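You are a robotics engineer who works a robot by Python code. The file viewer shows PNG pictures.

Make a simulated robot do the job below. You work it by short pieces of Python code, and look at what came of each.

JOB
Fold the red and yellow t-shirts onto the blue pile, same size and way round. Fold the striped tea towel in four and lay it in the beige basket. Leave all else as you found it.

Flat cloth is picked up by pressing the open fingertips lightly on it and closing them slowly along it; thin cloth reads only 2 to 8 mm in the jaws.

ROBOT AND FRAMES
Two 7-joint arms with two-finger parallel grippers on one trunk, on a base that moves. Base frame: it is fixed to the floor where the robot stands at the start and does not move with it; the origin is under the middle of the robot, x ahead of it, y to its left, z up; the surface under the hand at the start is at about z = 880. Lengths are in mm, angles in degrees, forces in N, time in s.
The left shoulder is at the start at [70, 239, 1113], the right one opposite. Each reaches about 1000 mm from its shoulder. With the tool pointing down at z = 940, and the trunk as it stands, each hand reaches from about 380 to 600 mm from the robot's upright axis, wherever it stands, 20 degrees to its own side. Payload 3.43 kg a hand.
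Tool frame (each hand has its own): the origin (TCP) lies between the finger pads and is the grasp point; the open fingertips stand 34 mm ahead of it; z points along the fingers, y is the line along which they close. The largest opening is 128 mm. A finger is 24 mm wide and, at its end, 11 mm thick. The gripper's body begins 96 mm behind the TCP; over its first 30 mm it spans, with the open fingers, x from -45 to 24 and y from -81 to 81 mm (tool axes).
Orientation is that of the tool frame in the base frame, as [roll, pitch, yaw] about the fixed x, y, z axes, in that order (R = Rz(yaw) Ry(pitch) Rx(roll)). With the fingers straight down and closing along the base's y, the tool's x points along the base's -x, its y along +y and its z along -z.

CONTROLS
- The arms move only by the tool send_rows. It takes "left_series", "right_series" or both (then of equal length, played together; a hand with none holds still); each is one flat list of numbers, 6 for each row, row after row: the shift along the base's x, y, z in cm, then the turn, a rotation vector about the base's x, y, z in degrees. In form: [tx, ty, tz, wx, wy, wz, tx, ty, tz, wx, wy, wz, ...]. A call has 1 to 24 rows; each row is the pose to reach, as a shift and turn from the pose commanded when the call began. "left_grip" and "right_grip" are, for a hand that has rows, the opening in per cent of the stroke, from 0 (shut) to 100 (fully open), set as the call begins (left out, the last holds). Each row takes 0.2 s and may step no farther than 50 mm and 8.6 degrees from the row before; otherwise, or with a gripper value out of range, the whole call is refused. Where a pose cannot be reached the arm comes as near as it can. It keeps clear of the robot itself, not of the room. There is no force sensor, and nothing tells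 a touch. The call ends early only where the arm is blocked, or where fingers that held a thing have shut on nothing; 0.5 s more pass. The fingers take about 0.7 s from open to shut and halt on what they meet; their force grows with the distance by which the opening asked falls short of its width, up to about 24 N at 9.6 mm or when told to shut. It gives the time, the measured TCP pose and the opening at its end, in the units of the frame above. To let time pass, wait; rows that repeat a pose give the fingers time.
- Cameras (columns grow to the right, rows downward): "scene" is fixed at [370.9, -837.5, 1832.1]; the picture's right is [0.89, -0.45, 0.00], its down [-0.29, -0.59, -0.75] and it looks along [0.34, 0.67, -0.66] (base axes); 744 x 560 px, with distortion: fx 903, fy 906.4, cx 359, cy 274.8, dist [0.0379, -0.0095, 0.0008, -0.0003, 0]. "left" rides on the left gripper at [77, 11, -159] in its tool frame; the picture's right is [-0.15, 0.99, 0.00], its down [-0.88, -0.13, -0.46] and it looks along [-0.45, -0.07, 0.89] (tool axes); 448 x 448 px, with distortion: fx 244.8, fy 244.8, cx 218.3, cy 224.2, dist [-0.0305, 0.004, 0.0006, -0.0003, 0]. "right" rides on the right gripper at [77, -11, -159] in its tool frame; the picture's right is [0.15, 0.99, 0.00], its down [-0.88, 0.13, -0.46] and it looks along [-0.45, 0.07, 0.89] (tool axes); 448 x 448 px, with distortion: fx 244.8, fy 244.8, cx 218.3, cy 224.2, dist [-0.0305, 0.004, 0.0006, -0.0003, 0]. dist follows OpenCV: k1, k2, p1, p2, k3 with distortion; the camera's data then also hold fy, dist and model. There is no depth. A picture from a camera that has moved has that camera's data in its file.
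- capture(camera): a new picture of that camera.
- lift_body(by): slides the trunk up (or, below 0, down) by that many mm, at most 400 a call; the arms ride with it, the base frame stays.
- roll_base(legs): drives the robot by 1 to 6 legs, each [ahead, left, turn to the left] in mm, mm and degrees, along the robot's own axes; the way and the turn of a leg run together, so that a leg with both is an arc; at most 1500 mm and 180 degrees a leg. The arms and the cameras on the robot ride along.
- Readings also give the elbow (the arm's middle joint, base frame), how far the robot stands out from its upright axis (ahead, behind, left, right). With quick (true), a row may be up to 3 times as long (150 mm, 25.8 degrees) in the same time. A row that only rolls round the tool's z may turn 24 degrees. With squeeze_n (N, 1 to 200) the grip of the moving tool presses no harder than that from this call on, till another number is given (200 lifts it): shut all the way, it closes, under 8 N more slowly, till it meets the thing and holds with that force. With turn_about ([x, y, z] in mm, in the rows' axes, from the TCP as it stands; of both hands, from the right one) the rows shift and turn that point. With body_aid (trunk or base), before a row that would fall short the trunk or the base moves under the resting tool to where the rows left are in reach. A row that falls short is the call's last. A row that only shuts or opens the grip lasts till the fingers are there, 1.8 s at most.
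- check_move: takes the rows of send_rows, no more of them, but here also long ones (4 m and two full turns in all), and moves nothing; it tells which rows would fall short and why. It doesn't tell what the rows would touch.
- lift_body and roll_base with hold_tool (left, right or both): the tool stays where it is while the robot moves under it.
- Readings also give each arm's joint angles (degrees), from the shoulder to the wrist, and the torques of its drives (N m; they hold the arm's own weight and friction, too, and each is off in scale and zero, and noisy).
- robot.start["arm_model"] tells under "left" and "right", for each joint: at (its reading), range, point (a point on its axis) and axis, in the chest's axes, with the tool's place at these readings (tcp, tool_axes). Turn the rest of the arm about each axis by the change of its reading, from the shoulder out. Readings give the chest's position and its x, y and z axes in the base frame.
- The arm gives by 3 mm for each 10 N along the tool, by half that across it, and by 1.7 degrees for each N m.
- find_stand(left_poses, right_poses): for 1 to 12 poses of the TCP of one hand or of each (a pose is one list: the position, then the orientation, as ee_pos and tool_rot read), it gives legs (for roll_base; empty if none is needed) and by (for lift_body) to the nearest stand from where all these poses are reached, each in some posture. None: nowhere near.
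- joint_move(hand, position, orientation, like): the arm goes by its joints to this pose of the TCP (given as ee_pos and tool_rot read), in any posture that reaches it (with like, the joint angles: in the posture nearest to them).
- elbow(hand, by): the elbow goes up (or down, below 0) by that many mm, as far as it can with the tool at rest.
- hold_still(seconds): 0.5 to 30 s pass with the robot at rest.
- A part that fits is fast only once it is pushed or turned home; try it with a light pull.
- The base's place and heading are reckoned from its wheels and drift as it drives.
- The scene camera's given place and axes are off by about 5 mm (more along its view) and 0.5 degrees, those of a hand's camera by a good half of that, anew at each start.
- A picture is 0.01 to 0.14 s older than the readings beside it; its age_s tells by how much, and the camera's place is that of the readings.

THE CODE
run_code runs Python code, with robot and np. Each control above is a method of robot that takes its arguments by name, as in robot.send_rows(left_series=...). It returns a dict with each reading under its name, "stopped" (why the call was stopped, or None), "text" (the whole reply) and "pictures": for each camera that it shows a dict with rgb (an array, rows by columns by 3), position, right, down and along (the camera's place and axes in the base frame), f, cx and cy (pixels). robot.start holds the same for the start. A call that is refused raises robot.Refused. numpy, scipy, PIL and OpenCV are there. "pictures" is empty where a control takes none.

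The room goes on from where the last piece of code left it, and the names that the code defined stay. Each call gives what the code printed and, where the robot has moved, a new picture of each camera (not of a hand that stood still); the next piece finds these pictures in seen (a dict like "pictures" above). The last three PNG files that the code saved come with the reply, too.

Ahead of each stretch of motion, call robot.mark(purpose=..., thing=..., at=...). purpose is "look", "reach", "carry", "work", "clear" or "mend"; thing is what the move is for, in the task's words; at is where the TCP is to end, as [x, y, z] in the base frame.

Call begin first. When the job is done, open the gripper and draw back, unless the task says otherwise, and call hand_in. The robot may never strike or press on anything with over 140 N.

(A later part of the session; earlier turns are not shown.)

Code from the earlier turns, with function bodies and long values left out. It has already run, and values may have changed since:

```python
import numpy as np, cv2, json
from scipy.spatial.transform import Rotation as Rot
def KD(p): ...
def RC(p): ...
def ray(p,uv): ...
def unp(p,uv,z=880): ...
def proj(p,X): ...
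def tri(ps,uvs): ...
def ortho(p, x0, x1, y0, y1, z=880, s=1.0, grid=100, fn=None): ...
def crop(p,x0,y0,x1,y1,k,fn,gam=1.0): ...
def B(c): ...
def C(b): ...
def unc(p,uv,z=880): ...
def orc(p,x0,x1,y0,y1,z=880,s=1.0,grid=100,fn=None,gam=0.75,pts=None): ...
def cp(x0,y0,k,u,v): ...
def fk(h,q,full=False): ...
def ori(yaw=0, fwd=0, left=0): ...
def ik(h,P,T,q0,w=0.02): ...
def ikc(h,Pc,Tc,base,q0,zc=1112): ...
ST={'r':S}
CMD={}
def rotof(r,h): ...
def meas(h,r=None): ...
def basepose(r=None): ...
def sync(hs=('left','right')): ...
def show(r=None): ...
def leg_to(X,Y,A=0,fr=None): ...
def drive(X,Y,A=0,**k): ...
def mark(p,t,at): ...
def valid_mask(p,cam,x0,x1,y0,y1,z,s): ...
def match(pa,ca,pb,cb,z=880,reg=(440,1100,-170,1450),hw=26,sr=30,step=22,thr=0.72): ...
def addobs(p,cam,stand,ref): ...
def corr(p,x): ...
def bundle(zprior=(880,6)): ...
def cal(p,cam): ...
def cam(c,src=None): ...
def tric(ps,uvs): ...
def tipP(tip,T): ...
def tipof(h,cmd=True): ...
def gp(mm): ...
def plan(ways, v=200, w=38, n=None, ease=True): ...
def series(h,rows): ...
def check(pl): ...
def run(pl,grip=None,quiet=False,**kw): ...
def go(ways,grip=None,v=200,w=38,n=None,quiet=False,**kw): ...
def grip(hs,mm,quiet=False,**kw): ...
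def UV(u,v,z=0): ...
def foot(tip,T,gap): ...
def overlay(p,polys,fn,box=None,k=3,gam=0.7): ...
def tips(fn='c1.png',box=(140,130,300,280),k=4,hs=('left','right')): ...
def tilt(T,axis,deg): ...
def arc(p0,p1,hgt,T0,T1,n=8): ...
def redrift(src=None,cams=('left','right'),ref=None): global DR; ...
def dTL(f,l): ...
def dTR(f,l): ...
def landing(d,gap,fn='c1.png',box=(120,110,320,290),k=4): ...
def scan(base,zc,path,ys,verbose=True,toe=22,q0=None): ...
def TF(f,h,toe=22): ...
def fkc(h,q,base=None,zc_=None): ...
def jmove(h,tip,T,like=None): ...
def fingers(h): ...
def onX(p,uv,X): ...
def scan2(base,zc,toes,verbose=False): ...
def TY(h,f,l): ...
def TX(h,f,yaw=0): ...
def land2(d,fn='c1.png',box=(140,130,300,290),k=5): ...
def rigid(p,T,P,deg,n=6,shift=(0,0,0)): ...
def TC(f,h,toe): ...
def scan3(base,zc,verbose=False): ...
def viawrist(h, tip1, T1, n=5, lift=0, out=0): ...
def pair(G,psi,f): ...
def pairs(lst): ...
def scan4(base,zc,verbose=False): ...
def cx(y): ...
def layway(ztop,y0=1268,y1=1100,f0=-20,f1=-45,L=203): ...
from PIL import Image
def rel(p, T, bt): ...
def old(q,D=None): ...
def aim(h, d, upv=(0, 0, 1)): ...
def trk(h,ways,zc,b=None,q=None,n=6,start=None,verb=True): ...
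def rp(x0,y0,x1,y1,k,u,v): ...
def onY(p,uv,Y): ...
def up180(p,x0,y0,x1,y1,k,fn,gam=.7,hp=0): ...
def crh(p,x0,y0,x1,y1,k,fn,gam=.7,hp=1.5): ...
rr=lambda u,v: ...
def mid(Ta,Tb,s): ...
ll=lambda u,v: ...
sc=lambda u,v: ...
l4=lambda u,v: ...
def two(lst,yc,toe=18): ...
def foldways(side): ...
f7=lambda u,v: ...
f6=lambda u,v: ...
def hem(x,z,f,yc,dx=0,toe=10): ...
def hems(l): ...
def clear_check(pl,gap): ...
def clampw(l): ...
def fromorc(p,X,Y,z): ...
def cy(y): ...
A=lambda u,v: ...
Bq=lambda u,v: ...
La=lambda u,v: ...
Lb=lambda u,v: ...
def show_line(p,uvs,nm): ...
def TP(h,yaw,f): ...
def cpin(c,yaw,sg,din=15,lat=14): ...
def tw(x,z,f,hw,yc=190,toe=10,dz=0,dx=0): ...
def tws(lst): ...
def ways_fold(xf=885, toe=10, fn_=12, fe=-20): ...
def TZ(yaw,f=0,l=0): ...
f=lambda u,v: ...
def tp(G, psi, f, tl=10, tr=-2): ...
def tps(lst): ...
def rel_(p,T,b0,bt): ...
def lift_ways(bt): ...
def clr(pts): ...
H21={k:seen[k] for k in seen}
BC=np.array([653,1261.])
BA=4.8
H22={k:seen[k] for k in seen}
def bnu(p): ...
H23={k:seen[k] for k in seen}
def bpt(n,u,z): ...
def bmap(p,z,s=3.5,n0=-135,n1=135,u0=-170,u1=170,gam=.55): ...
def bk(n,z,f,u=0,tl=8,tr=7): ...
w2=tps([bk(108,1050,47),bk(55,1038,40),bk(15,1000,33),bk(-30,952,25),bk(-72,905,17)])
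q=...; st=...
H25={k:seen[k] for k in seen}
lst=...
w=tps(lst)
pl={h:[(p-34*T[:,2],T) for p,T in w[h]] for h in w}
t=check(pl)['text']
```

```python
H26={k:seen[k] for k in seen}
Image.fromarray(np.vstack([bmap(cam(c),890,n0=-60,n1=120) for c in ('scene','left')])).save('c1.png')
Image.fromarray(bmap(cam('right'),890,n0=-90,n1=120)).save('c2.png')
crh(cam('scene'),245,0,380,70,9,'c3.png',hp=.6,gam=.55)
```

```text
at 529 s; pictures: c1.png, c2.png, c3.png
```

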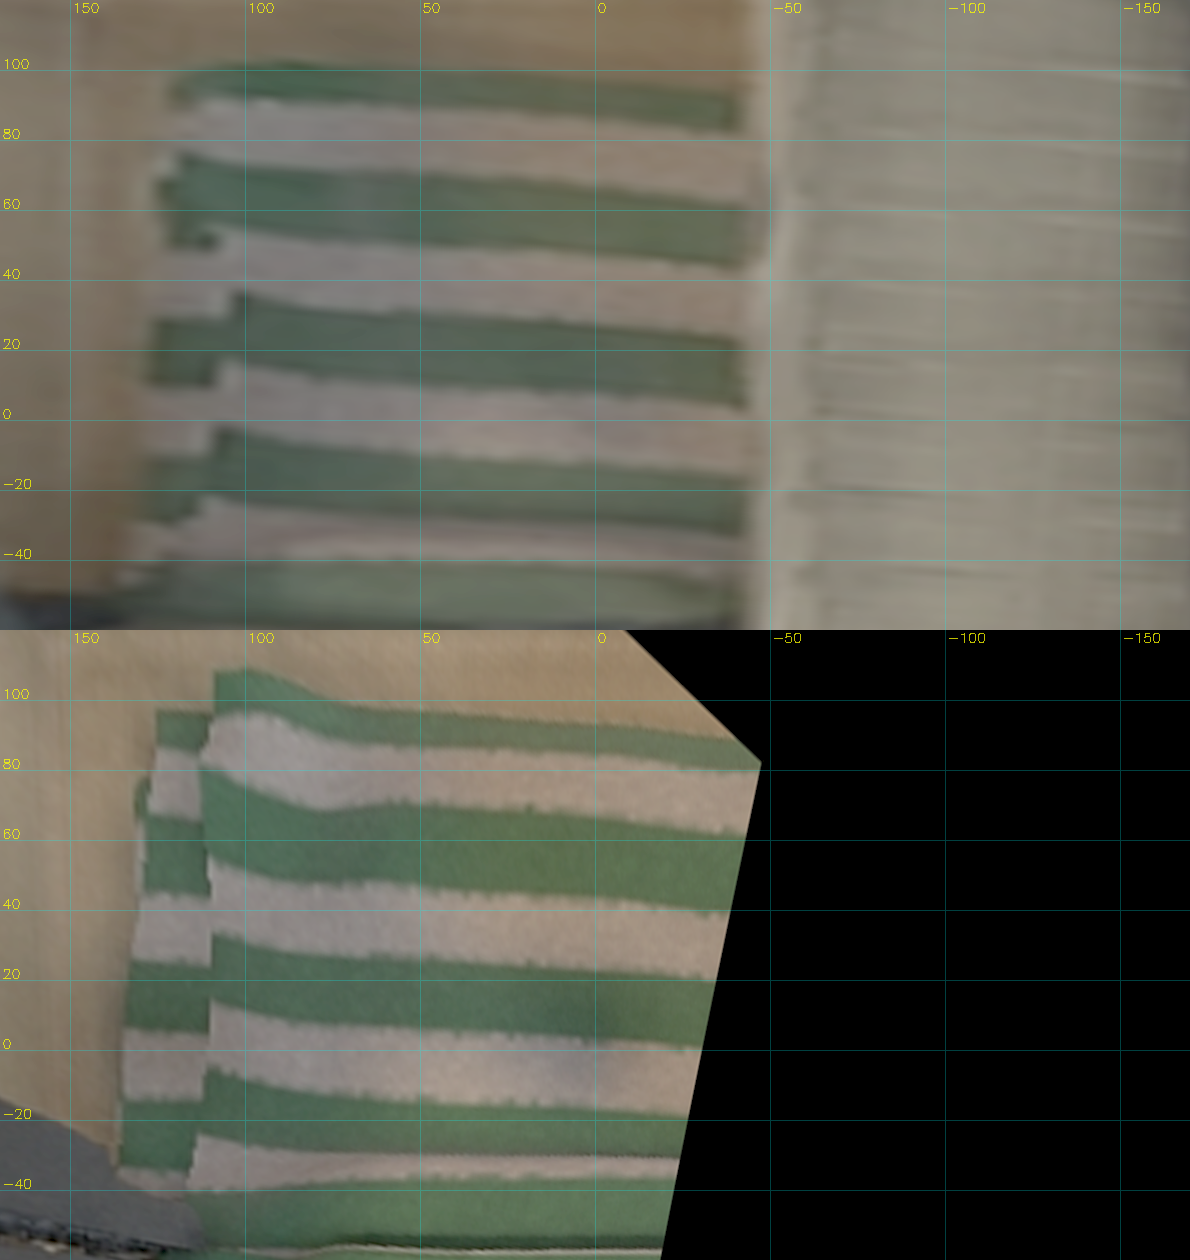

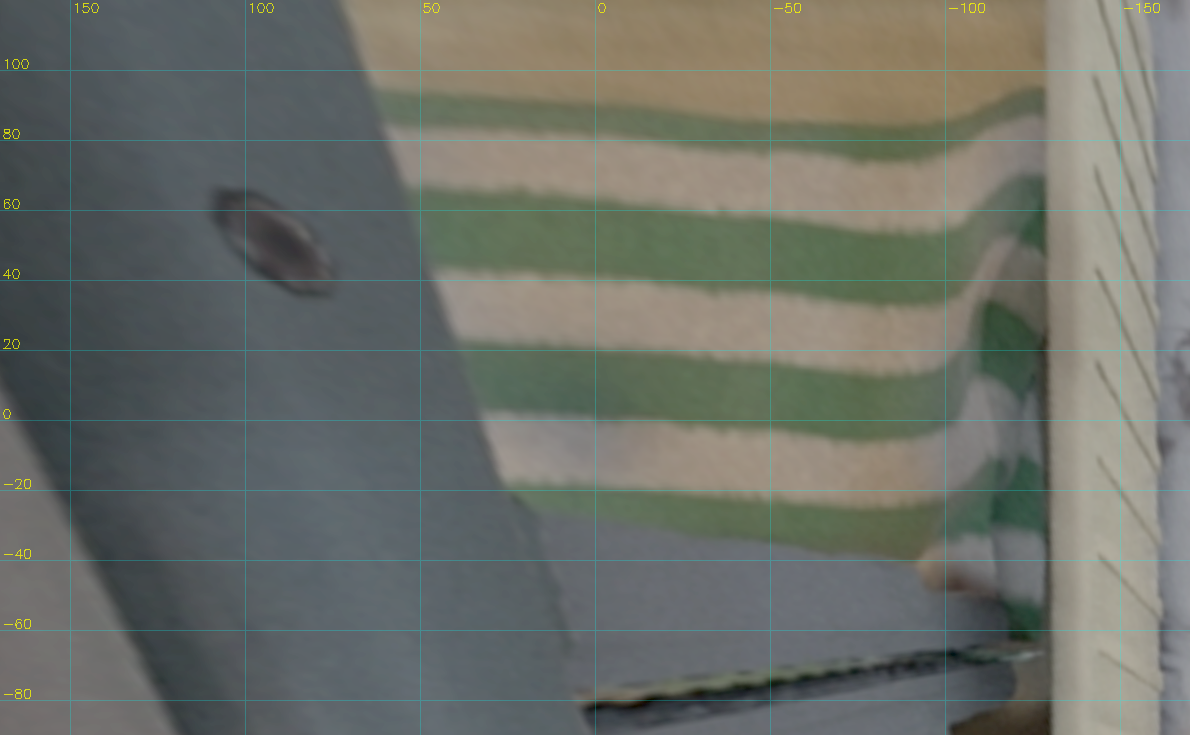

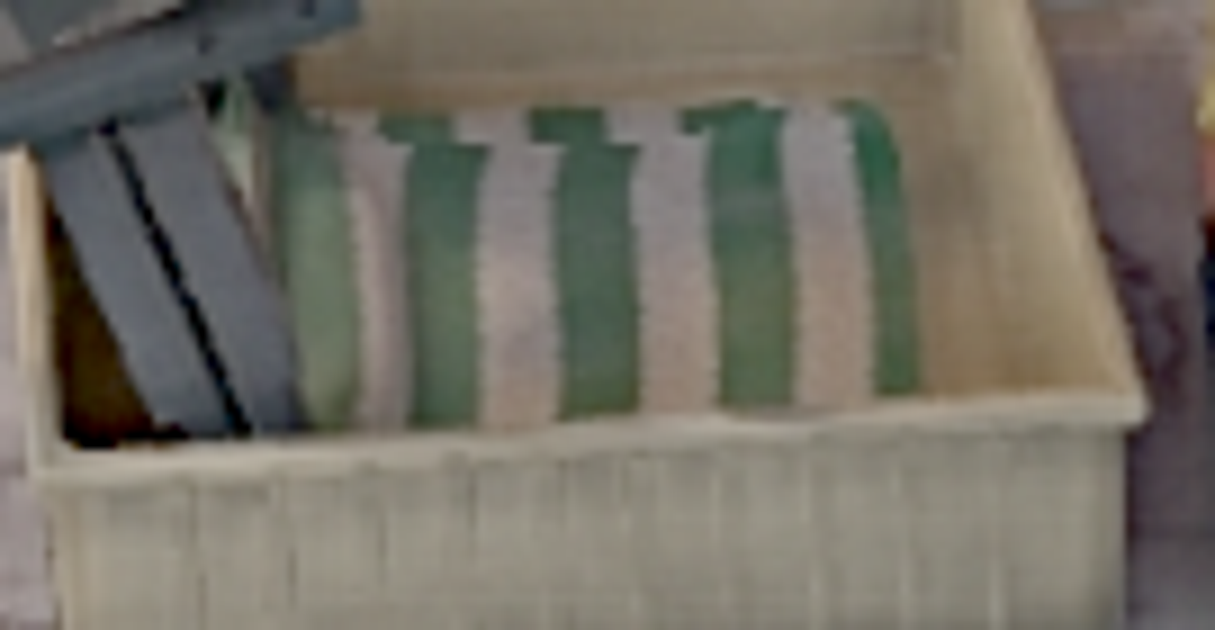

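```python
crh(cam('left',H23),0,0,110,120,8,'c1.png',hp=.7,gam=.5)
crh(cam('right',H23),0,55,150,275,5,'c2.png',hp=.7,gam=.6)
crh(cam('right',H25),150,60,320,225,6,'c3.png',hp=.7,gam=.6)
for nm in ('H21','H22','H23','H25'):
    print(nm,[C(cam(c,globals()[nm])['position']).round(0).tolist() for c in ('left','right')])
```

```text
H21 [[473.0, 1165.0, 1277.0], [494.0, 980.0, 1303.0]]
H22 [[641.0, 1253.0, 1168.0], [652.0, 1076.0, 1200.0]]
H23 [[564.0, 1247.0, 1123.0], [584.0, 1070.0, 1153.0]]
H25 [[622.0, 1271.0, 1192.0], [652.0, 1045.0, 1205.0]]
at 529 s; pictures: c1.png, c2.png, c3.png
```

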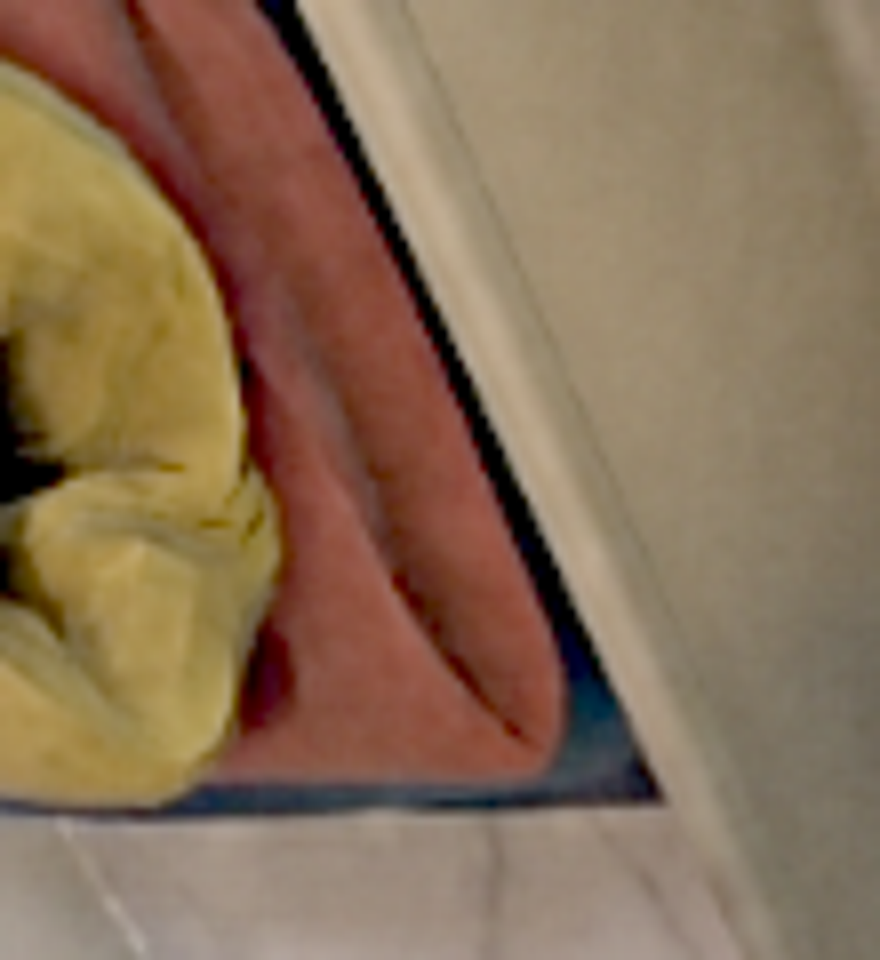

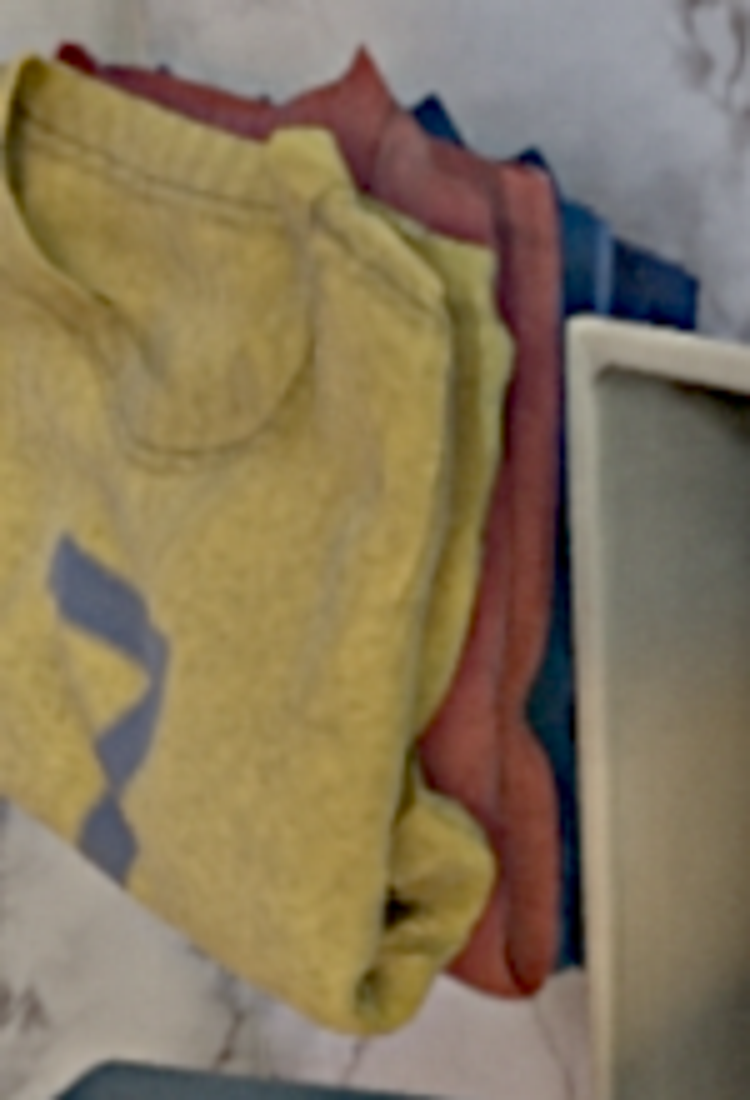

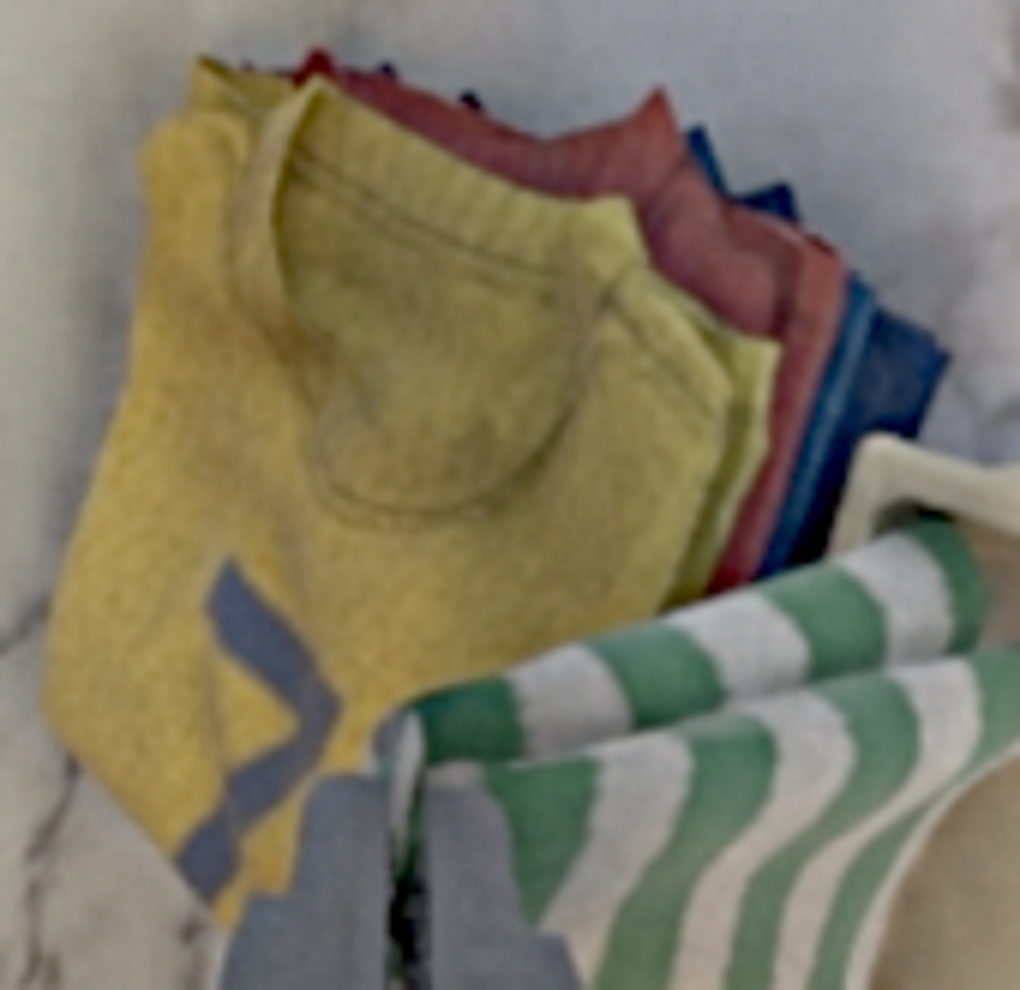

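```python
V={'r21':(cam('right',H21),(60,110,7)),'l21':(cam('left',H21),(0,0,6)),'r23':(cam('right',H23),(0,55,5)),'r25':(cam('right',H25),(150,60,6)),'l23':(cam('left',H23),(0,0,8))}
def T3(nm,**d):
    X,e=tric([V[k][0] for k in d],[cp(*V[k][1],*uv) for k,uv in d.items()]); print(nm,X,'res',round(max(np.abs(x).max() for x in e),1))
T3('y hem corner near',r21=(643,310),r23=(495,250),r25=(781,345))
T3('y hem corner far',r21=(178,95),r25=(198,57))
T3('y collar near tip',r21=(525,212),r23=(330,130),r25=(628,197))
T3('y collar far tip',r21=(280,120),r23=(30,55),r25=(318,76))
T3('y shoulder near',r21=(603,350),r23=(445,312),r25=(727,405))
T3('red collar near',r21=(545,130),r23=(362,45),r25=(660,88))
T3('red collar far',r21=(285,88),r23=(72,43),r25=(318,50))
T3('red corner near',r21=(690,235),r23=(552,170),r25=(845,258))
T3('blue collar1',r21=(583,150),r23=(432,95),r25=(697,128))
T3('blue collar2',r21=(662,186),r23=(533,148),r25=(785,182))
T3('blue bottom corner',r21=(794,300),r23=(697,272),r25=(948,355))
T3('print a',r21=(258,497),l21=(358,376),r23=(66,533),r25=(229,558))
T3('print b',r21=(360,600),l21=(470,396),r23=(168,640),r25=(342,700))
T3('y loop top corner',r21=(492,930),l21=(735,762),r23=(365,1033))
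T3('y hole',r21=(527,830),l21=(735,642),r23=(398,908),l23=(10,465))
T3('y lump',r21=(603,795),l21=(803,600),r23=(497,870),l23=(245,430))
T3('red fold near',r21=(625,905),l21=(885,742),r23=(535,992),l23=(548,768))
T3('y fold far corner',r21=(100,655),l21=(320,668),r25=(45,715))
crh(cam('left',H25),110,0,210,100,8,'c1.png',hp=.7,gam=.5)
crh(cam('left',H22),55,0,205,100,7,'c2.png',hp=.7,gam=.5)
```

```text
y hem corner near [ 821.2 1103.2  944.3] res 1.0
y hem corner far [1010.5 1093.   952.3] res 0.4
y collar near tip [ 861.6 1087.7  951.5] res 0.4
y collar far tip [ 954.7 1086.9  958.5] res 0.7
y shoulder near [ 822.6 1115.1  955.4] res 1.2
red collar near [ 877.9 1069.9  930.9] res 0.2
red collar far [ 990.4 1085.2  930. ] res 0.3
red corner near [ 827.3 1086.5  923.1] res 1.7
blue collar1 [ 884.3 1077.1  907.8] res 0.7
blue collar2 [ 870.2 1083.8  888.9] res 0.4
blue bottom corner [ 817.6 1103.6  885. ] res 0.8
print a [ 952.1 1201.1  967.5] res 1.3
print b [ 881.5 1204.6  984.7] res 1.1
y loop top corner [ 829.2 1297.9  978.2] res 2.1
y hole [ 832.2 1267.9  965.7] res 5.0
y lump [ 832.1 1266.8  935.7] res 5.5
red fold near [ 824.7 1309.9  925.3] res 2.4
y fold far corner [1020.3 1282.3  979.3] res 1.0
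at 529 s; pictures: c1.png, c2.png
```

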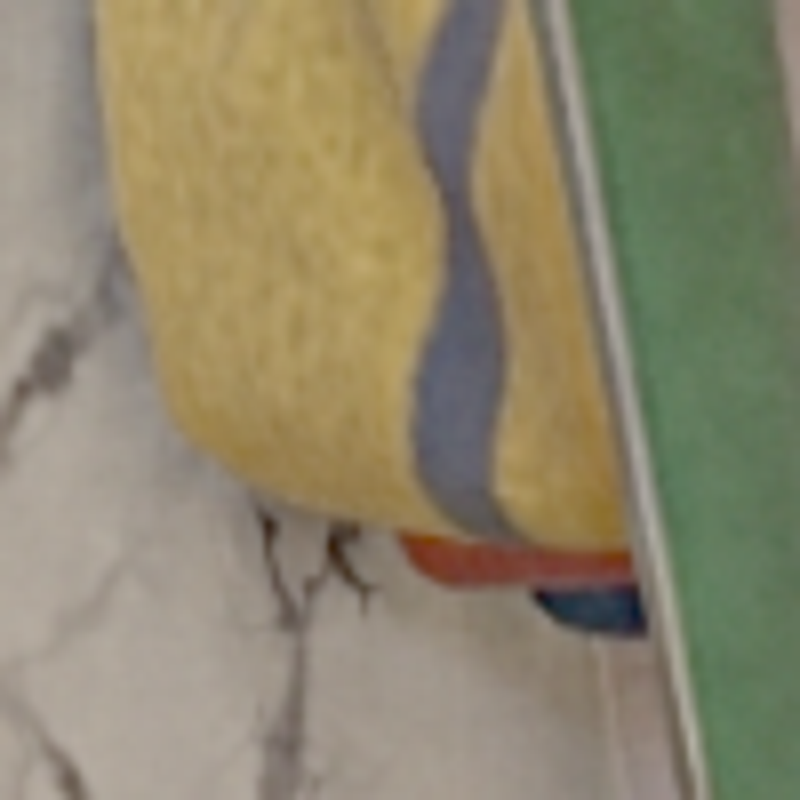

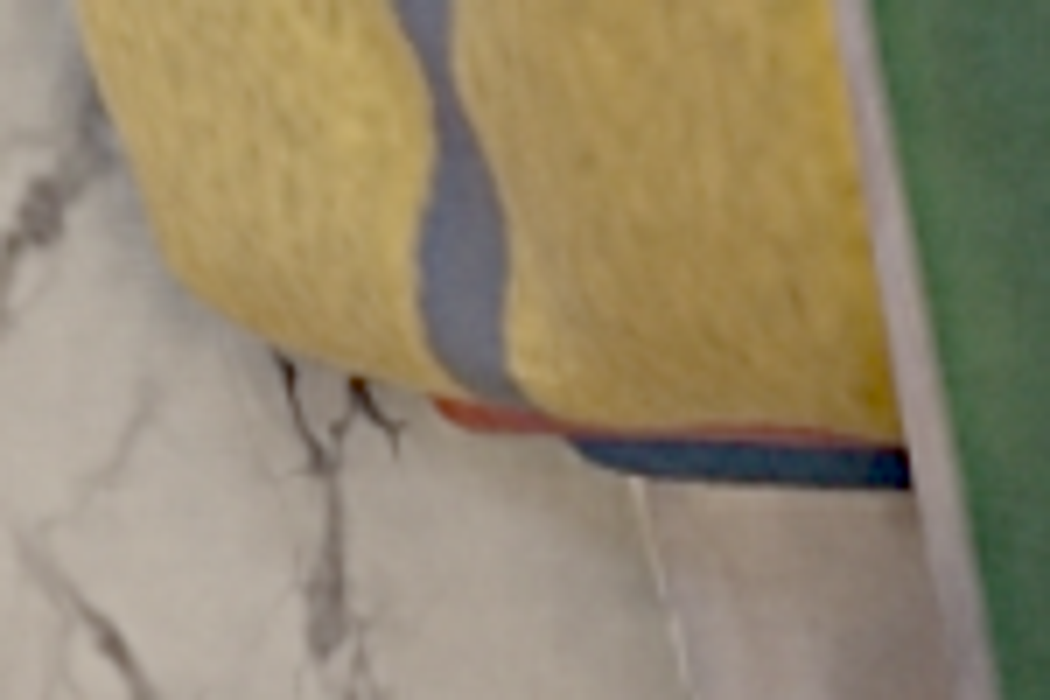

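```python
def smap(p,X,s=4,y0=1060,y1=1340,z0=900,z1=1010,gam=.55):
    Z,Y=np.meshgrid(np.arange(z1,z0,-1/s),np.arange(y1,y0,-1/s),indexing='ij')
    uv=proj(p,B(np.c_[np.full(Y.size,X),Y.ravel(),Z.ravel()])).astype(np.float32)
    im=cv2.remap(p['rgb'],uv[:,0].reshape(Y.shape),uv[:,1].reshape(Y.shape),cv2.INTER_CUBIC); im=((im/255.)**gam*255).astype(np.uint8); ov=im.copy()
    for z in range(z0,z1,20): cv2.line(ov,(0,int((z1-z)*s)),(im.shape[1],int((z1-z)*s)),(0,255,255),1); cv2.putText(im,str(z),(2,int((z1-z)*s)-2),0,.45,(255,255,255),1)
    for y in range(1100,y1,50): cv2.line(ov,(int((y1-y)*s),0),(int((y1-y)*s),im.shape[0]),(0,255,255),1); cv2.putText(im,str(y),(int((y1-y)*s)+2,12),0,.45,(255,255,255),1)
    return cv2.addWeighted(im,.75,ov,.25,0)
Image.fromarray(np.vstack([smap(V[k][0],826) for k in ('r23','l21','r21')])).save('c1.png')
```

```text
at 529 s; pictures: c1.png
```

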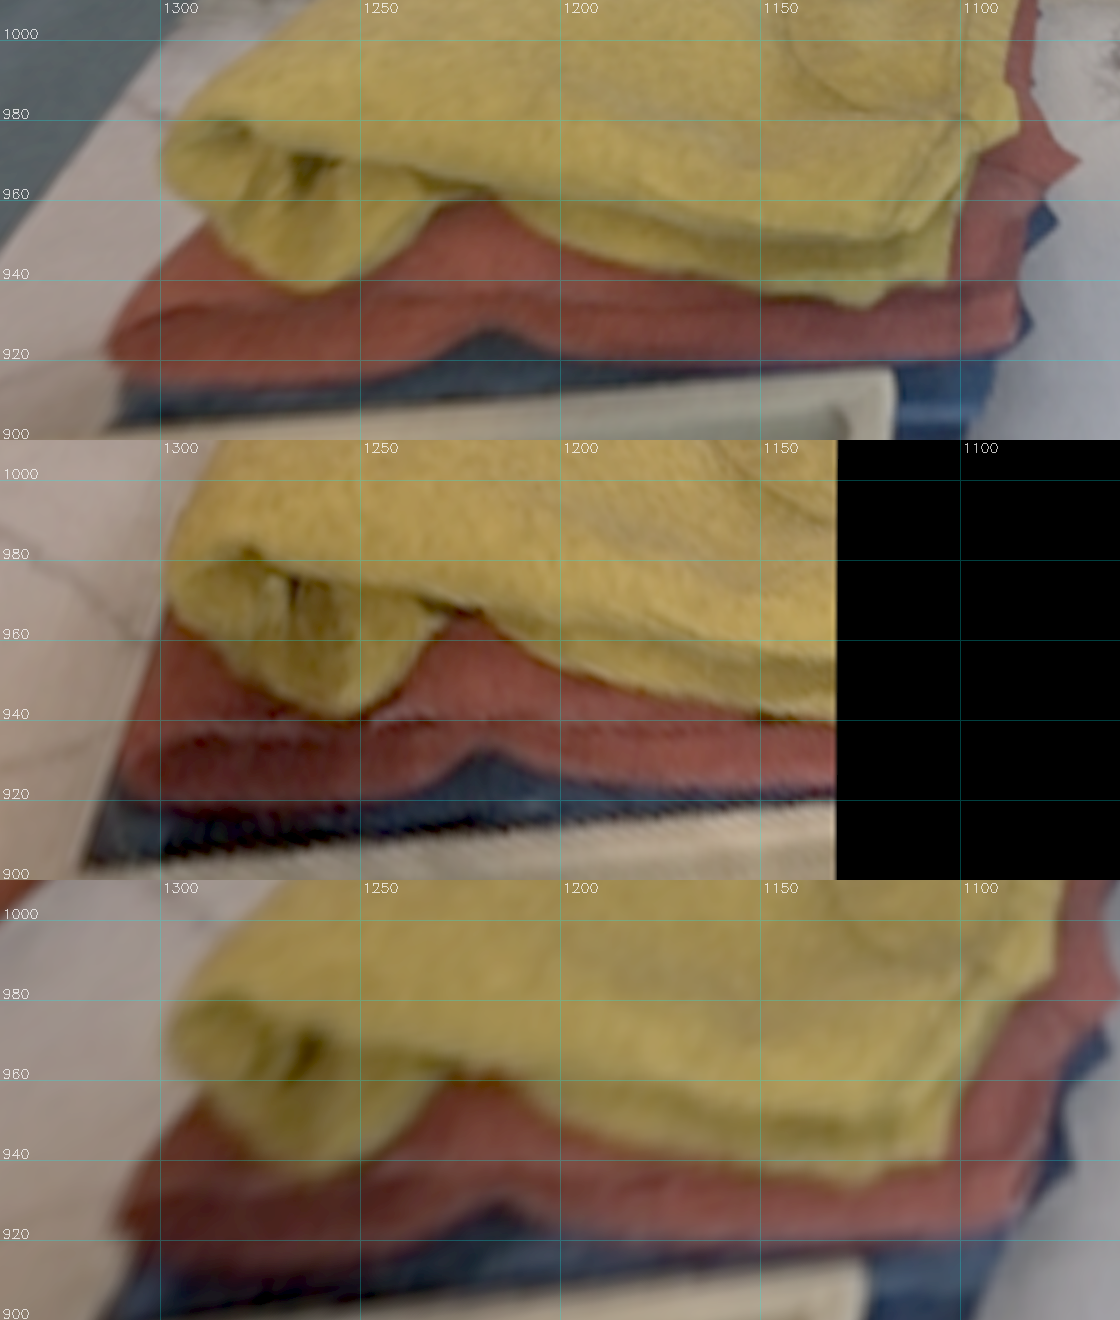

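```python
w=tps([bk(-75,922,16),bk(-82,958,15),bk(-100,1005,14,-12),bk(-125,1050,12,-35)])
pl=plan(w,v=[60,80,130,150],w=25); t=check(pl)['text']
mark('clear','striped tea towel',list(bk(-125,1050,12,-35)[0]))
if 'every row' in t:
    grip(['left','right'],19,quiet=True)
    r=run(pl); print(C(np.array(r['left_elbow'])))
```

```text
every row is in reach
t 536.5 stopped None base [ 33.6 732.5  40.8] chest z 1250.0
  left [ 515.2 1325.3 1082. ] zdir [ 0.19  0.16 -0.97] ydir [-0.98 -0.08 -0.21] gap 19.2 q [93, 25, -85, 81, 80, -88, 110] err [-0.1  1.  -0.9]
  right [ 534.2 1097.8 1082.8] zdir [ 0.2   0.14 -0.97] ydir [-0.97 -0.08 -0.21] gap 19.2 q [113, 20, -110, 105, 93, -73, 28] err [-0.1  0.8 -0.2]
[ 133.73362084 1340.53135683 1275.        ]
at 537 s; pictures: scene, right, left
```

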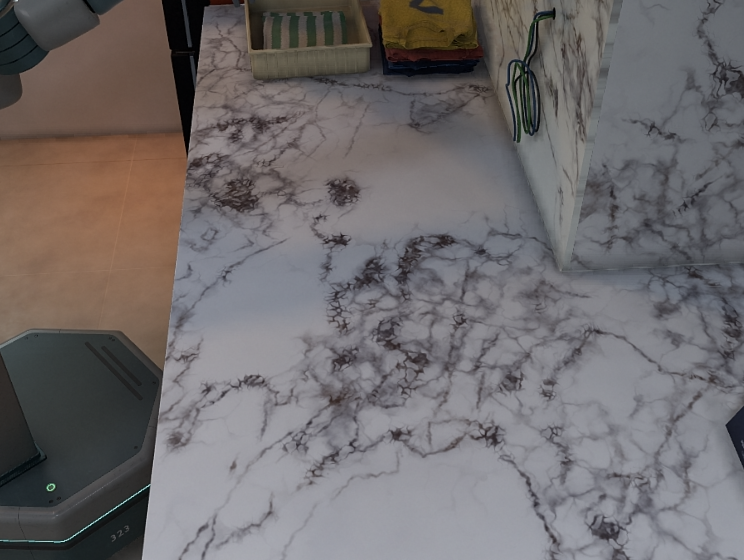

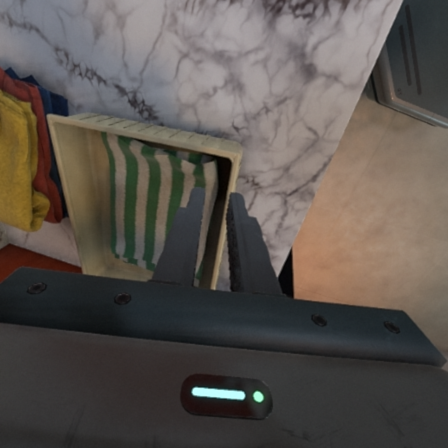

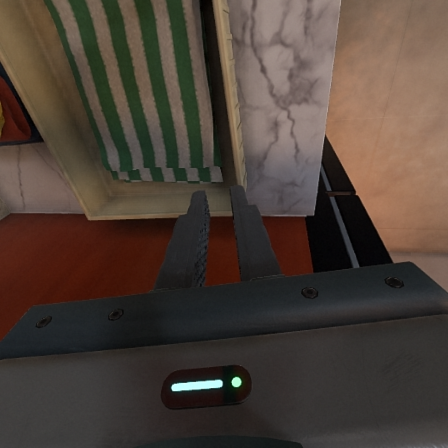

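```python
H27={k:seen[k] for k in seen}
Image.fromarray(bmap(cam('left'),890)).save('c1.png')
Image.fromarray(bmap(cam('right'),890)).save('c2.png')
crh(cam('scene'),245,0,380,70,9,'c3.png',hp=.6,gam=.55)
```

```text
at 537 s; pictures: c1.png, c2.png, c3.png
```

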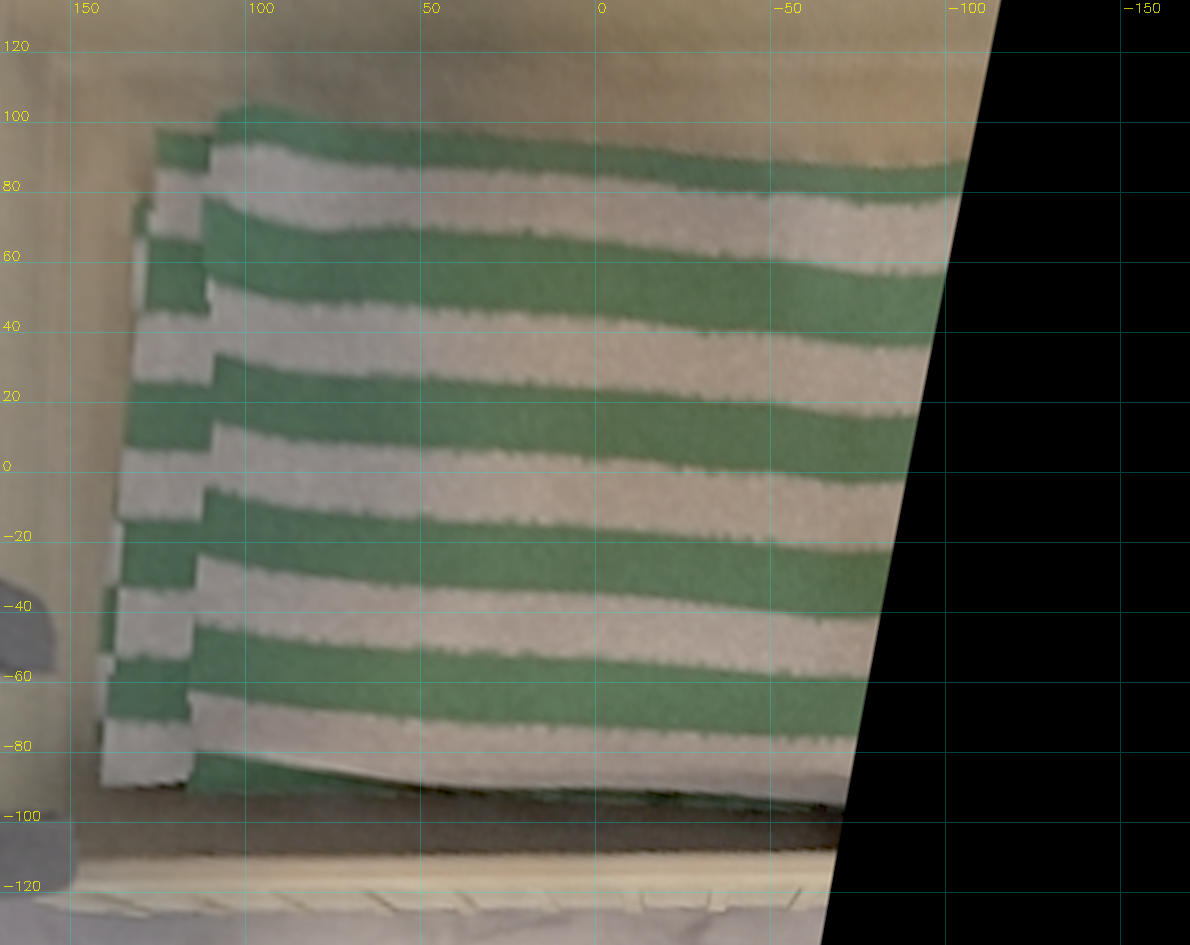

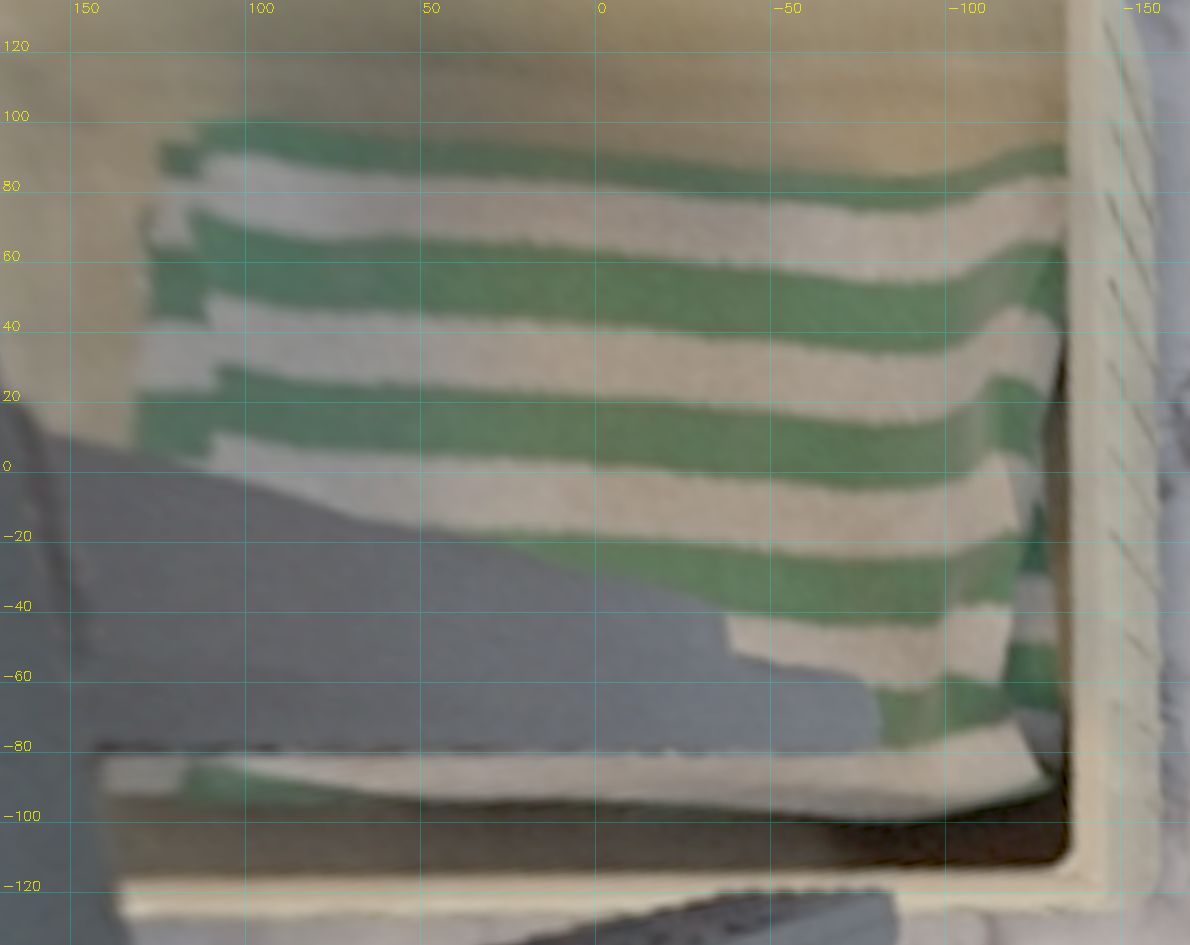

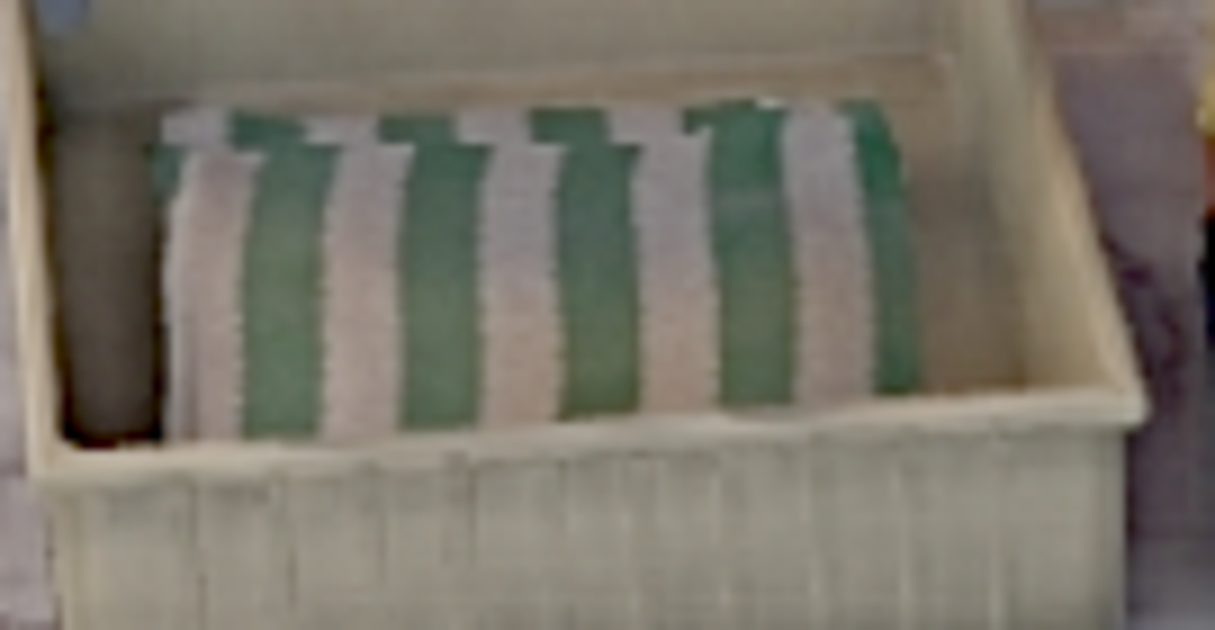

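```python
bt=(135,900,0); m1=(75,775,16)
b0=basepose()
def fwd_(p,T,bt): 
    Rm=Rot.from_euler('z',bt[2]-b0[2],degrees=True).as_matrix(); return (Rm@(np.array(p,float)-[b0[0],b0[1],0])+[bt[0],bt[1],0],Rm@T)
st=fwd_(tipof('left'),CMD['left'][1],bt); print(st[0].round())
TSm=lambda toe,yaw=0: tilt(ori(90+yaw),[np.cos(np.radians(yaw)),np.sin(np.radians(yaw)),0],toe)
q,e=trk('left',[(np.array([922,1220,1030.]),TSm(20)),(np.array([922,1272,960.]),TSm(22)),(np.array([922,1298,955.]),TSm(22))],1250,b=np.array(bt,float),start=st); print(e)
mark('reach','yellow t-shirt',[922,1272,958])
if e<1:
    legs=[leg_to(*m1),leg_to(*bt,fr=m1)]; print(np.round(legs))
    r=robot.roll_base(legs=legs); ST['r']=r; sync(); show(); print(C(np.array(r['left_elbow'])))
```

```text
[ 895. 1033. 1050.]
left [ 922. 1220. 1030.] [  94.   22.  -93.   52.   76. -101.  118.] 0.0 0.0 elbow [ 615. 1269. 1276.]
left [ 922. 1272.  960.] [ 89.  25. -95.  52.  73. -95. 117.] 0.0 0.0 elbow [ 608. 1292. 1239.]
left [ 922. 1298.  955.] [ 88.  27. -96.  51.  73. -93. 114.] 0.0 0.0 elbow [ 603. 1304. 1237.]
0.0024032246187269757
[[ 57.  18. -25.]
 [ 77. 116. -16.]]
t 539.9 stopped None base [134.3 902.4   0.3] chest z 1250.0
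  left [ 884.7 1041.  1083. ] zdir [ 0.25 -0.   -0.97] ydir [-0.79  0.57 -0.21] gap 19.2 q [93, 25, -85, 81, 80, -88, 110] err [0. 0. 0.]
  right [ 751.3  855.7 1083.3] zdir [ 0.24 -0.02 -0.97] ydir [-0.79  0.57 -0.21] gap 19.2 q [113, 20, -110, 105, 94, -73, 28] err [0. 0. 0.]
[ 605.21310674 1300.78095597 1275.        ]
at 540 s; pictures: scene, right, left
```

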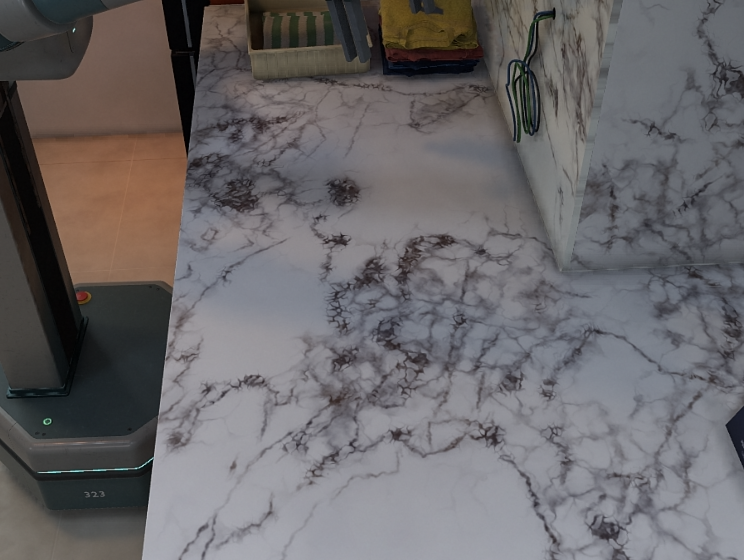

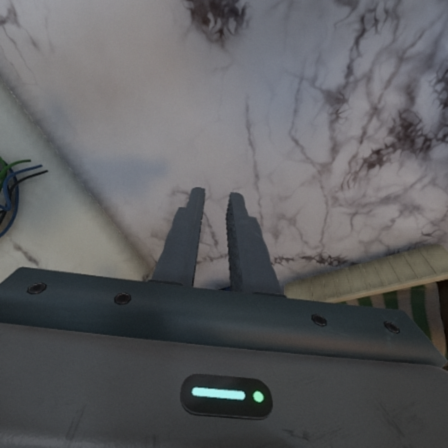

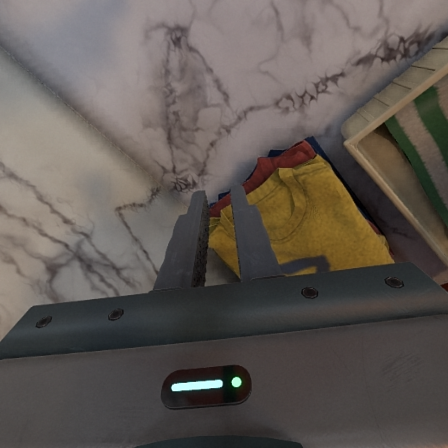

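```python
H28={k:seen[k] for k in seen}
crh(cam('left'),200,110,420,280,5,'c1.png',hp=.6)
print('rim corner',unc(cam('left'),(344.5,143),947).round(0),'was 795,1113')
print('hem corner',unc(cam('left'),(320,154),944).round(0),'was 821,1103')
print('red collar',unc(cam('left'),(259,156),931).round(0),'was 878,1070')
```

```text
rim corner [ 795. 1106.  947.] was 795,1113
hem corner [ 821. 1102.  944.] was 821,1103
red collar [ 878. 1063.  931.] was 878,1070
at 540 s; pictures: c1.png
```

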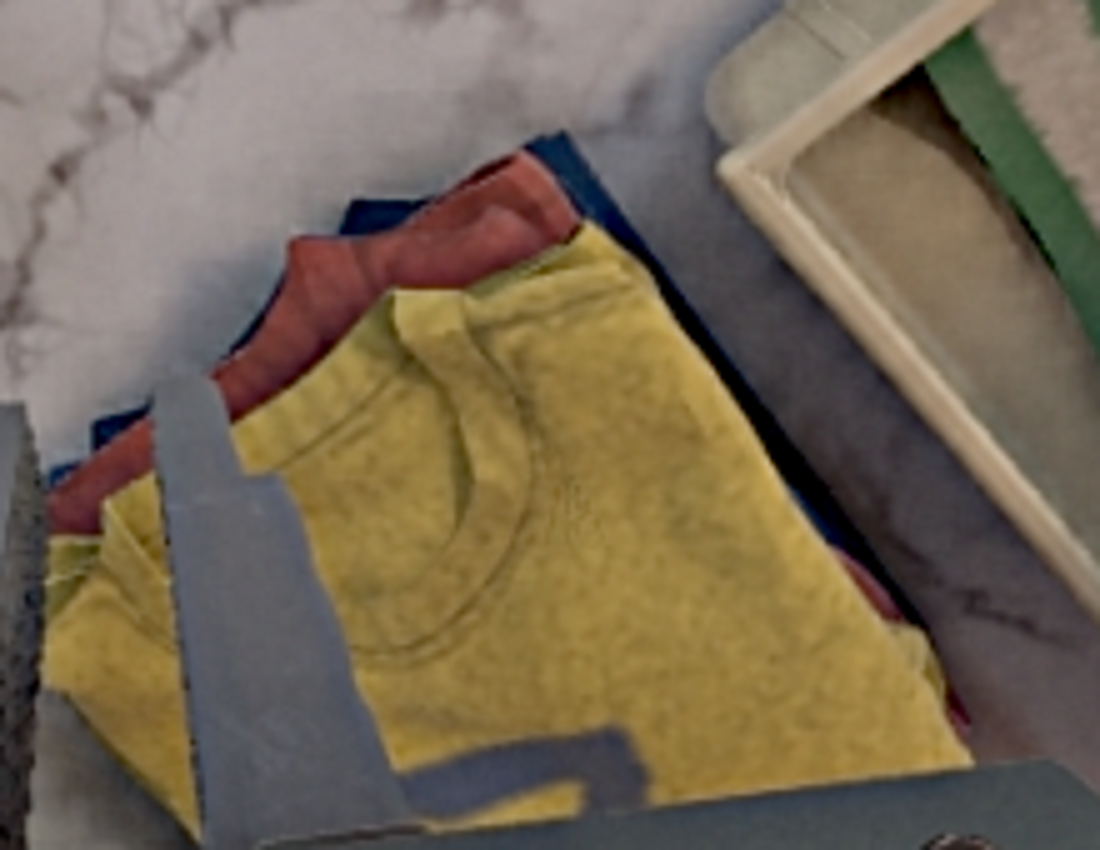

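```python
w={'left':[(np.array([910,1140,1045.]),tilt(TSm(10,-18),[0,1,0],-6)),(np.array([924,1256,1014.]),TSm(20,-3))]}
pl=plan(w,v=170,w=36); t=check(pl)['text']
if 'every row' in t: r=run(pl,grip=102); print(C(np.array(r['left_elbow'])))
```

```text
every row is in reach
t 541.9 stopped None base [134.2 902.4   0.3] chest z 1248.5
  left [ 923.7 1245.1 1045.3] zdir [ 0.02  0.34 -0.94] ydir [-1.    0.05 -0.  ] gap 101.5 q [93, 26, -92, 56, 75, -99, 115] err [ 0.3  0.7 -0.6]
  right [ 751.7  856.1 1083.1] zdir [ 0.24 -0.02 -0.97] ydir [-0.79  0.57 -0.21] gap 19.2 q [113, 21, -110, 105, 94, -73, 28] err [ 0.5  0.4 -0.2]
[ 604.47037107 1302.63792763 1267.        ]
at 542 s; pictures: scene, left
```

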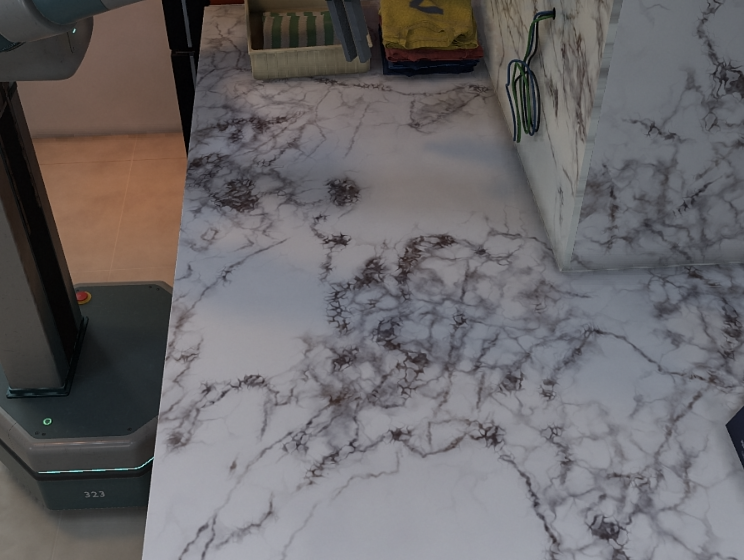

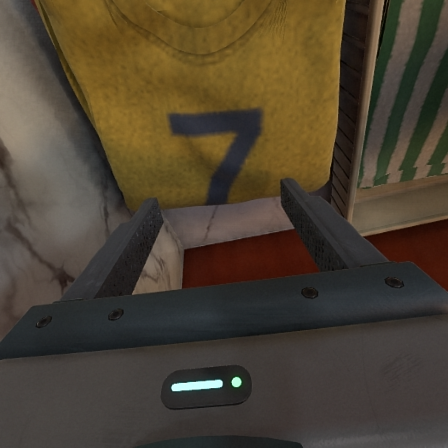

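```python
H29={k:seen[k] for k in seen}
orc(cam('left'),790,1060,1100,1350,z=980,s=4,grid=25,fn='c1.png',gam=.6)
print(ST['r']['left_joint torques'])
```

```text
[28.94, -0.33, 5.78, 0.46, -0.46, 0.19, 0.17]
at 542 s; pictures: c1.png
```

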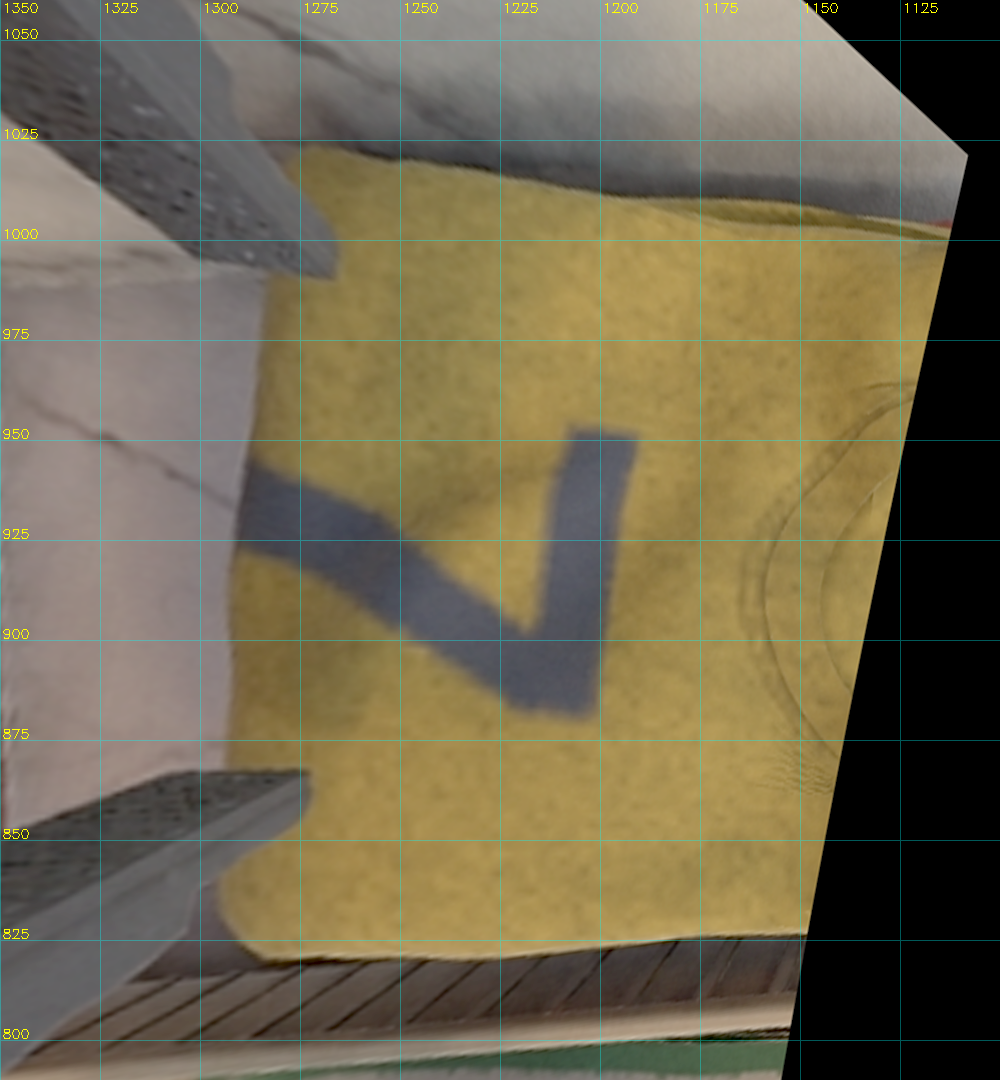

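```python
mark('work','yellow t-shirt',[924,1290,955])
w={'left':[(np.array([924,1265,985.]),TSm(20,-3)),(np.array([924,1270,960.]),TSm(19,-3)),(np.array([924,1279,956.]),TSm(18,-1.5)),(np.array([924,1291,955.]),TSm(17,0.5))]}
pl=plan(w,v=[70,45,30,30],w=20); t=check(pl)['text']
if 'every row' in t: r=run(pl); print(r['left_joint torques'])
```

```text
every row is in reach
t 544.1 stopped None base [134.2 902.4   0.3] chest z 1250.1
  left [ 924.4 1281.1  986.9] zdir [-0.    0.29 -0.96] ydir [-1.   -0.01  0.  ] gap 101.5 q [88, 28, -92, 52, 75, -93, 114] err [ 0.4  0.1 -0.6]
  right [ 751.9  855.9 1082.9] zdir [ 0.24 -0.02 -0.97] ydir [-0.79  0.57 -0.21] gap 19.2 q [113, 20, -110, 105, 93, -73, 28] err [ 0.6  0.3 -0.4]
[28.24, 2.09, 5.85, 0.1, -0.45, 0.01, 0.2]
at 544 s; pictures: scene, left
```

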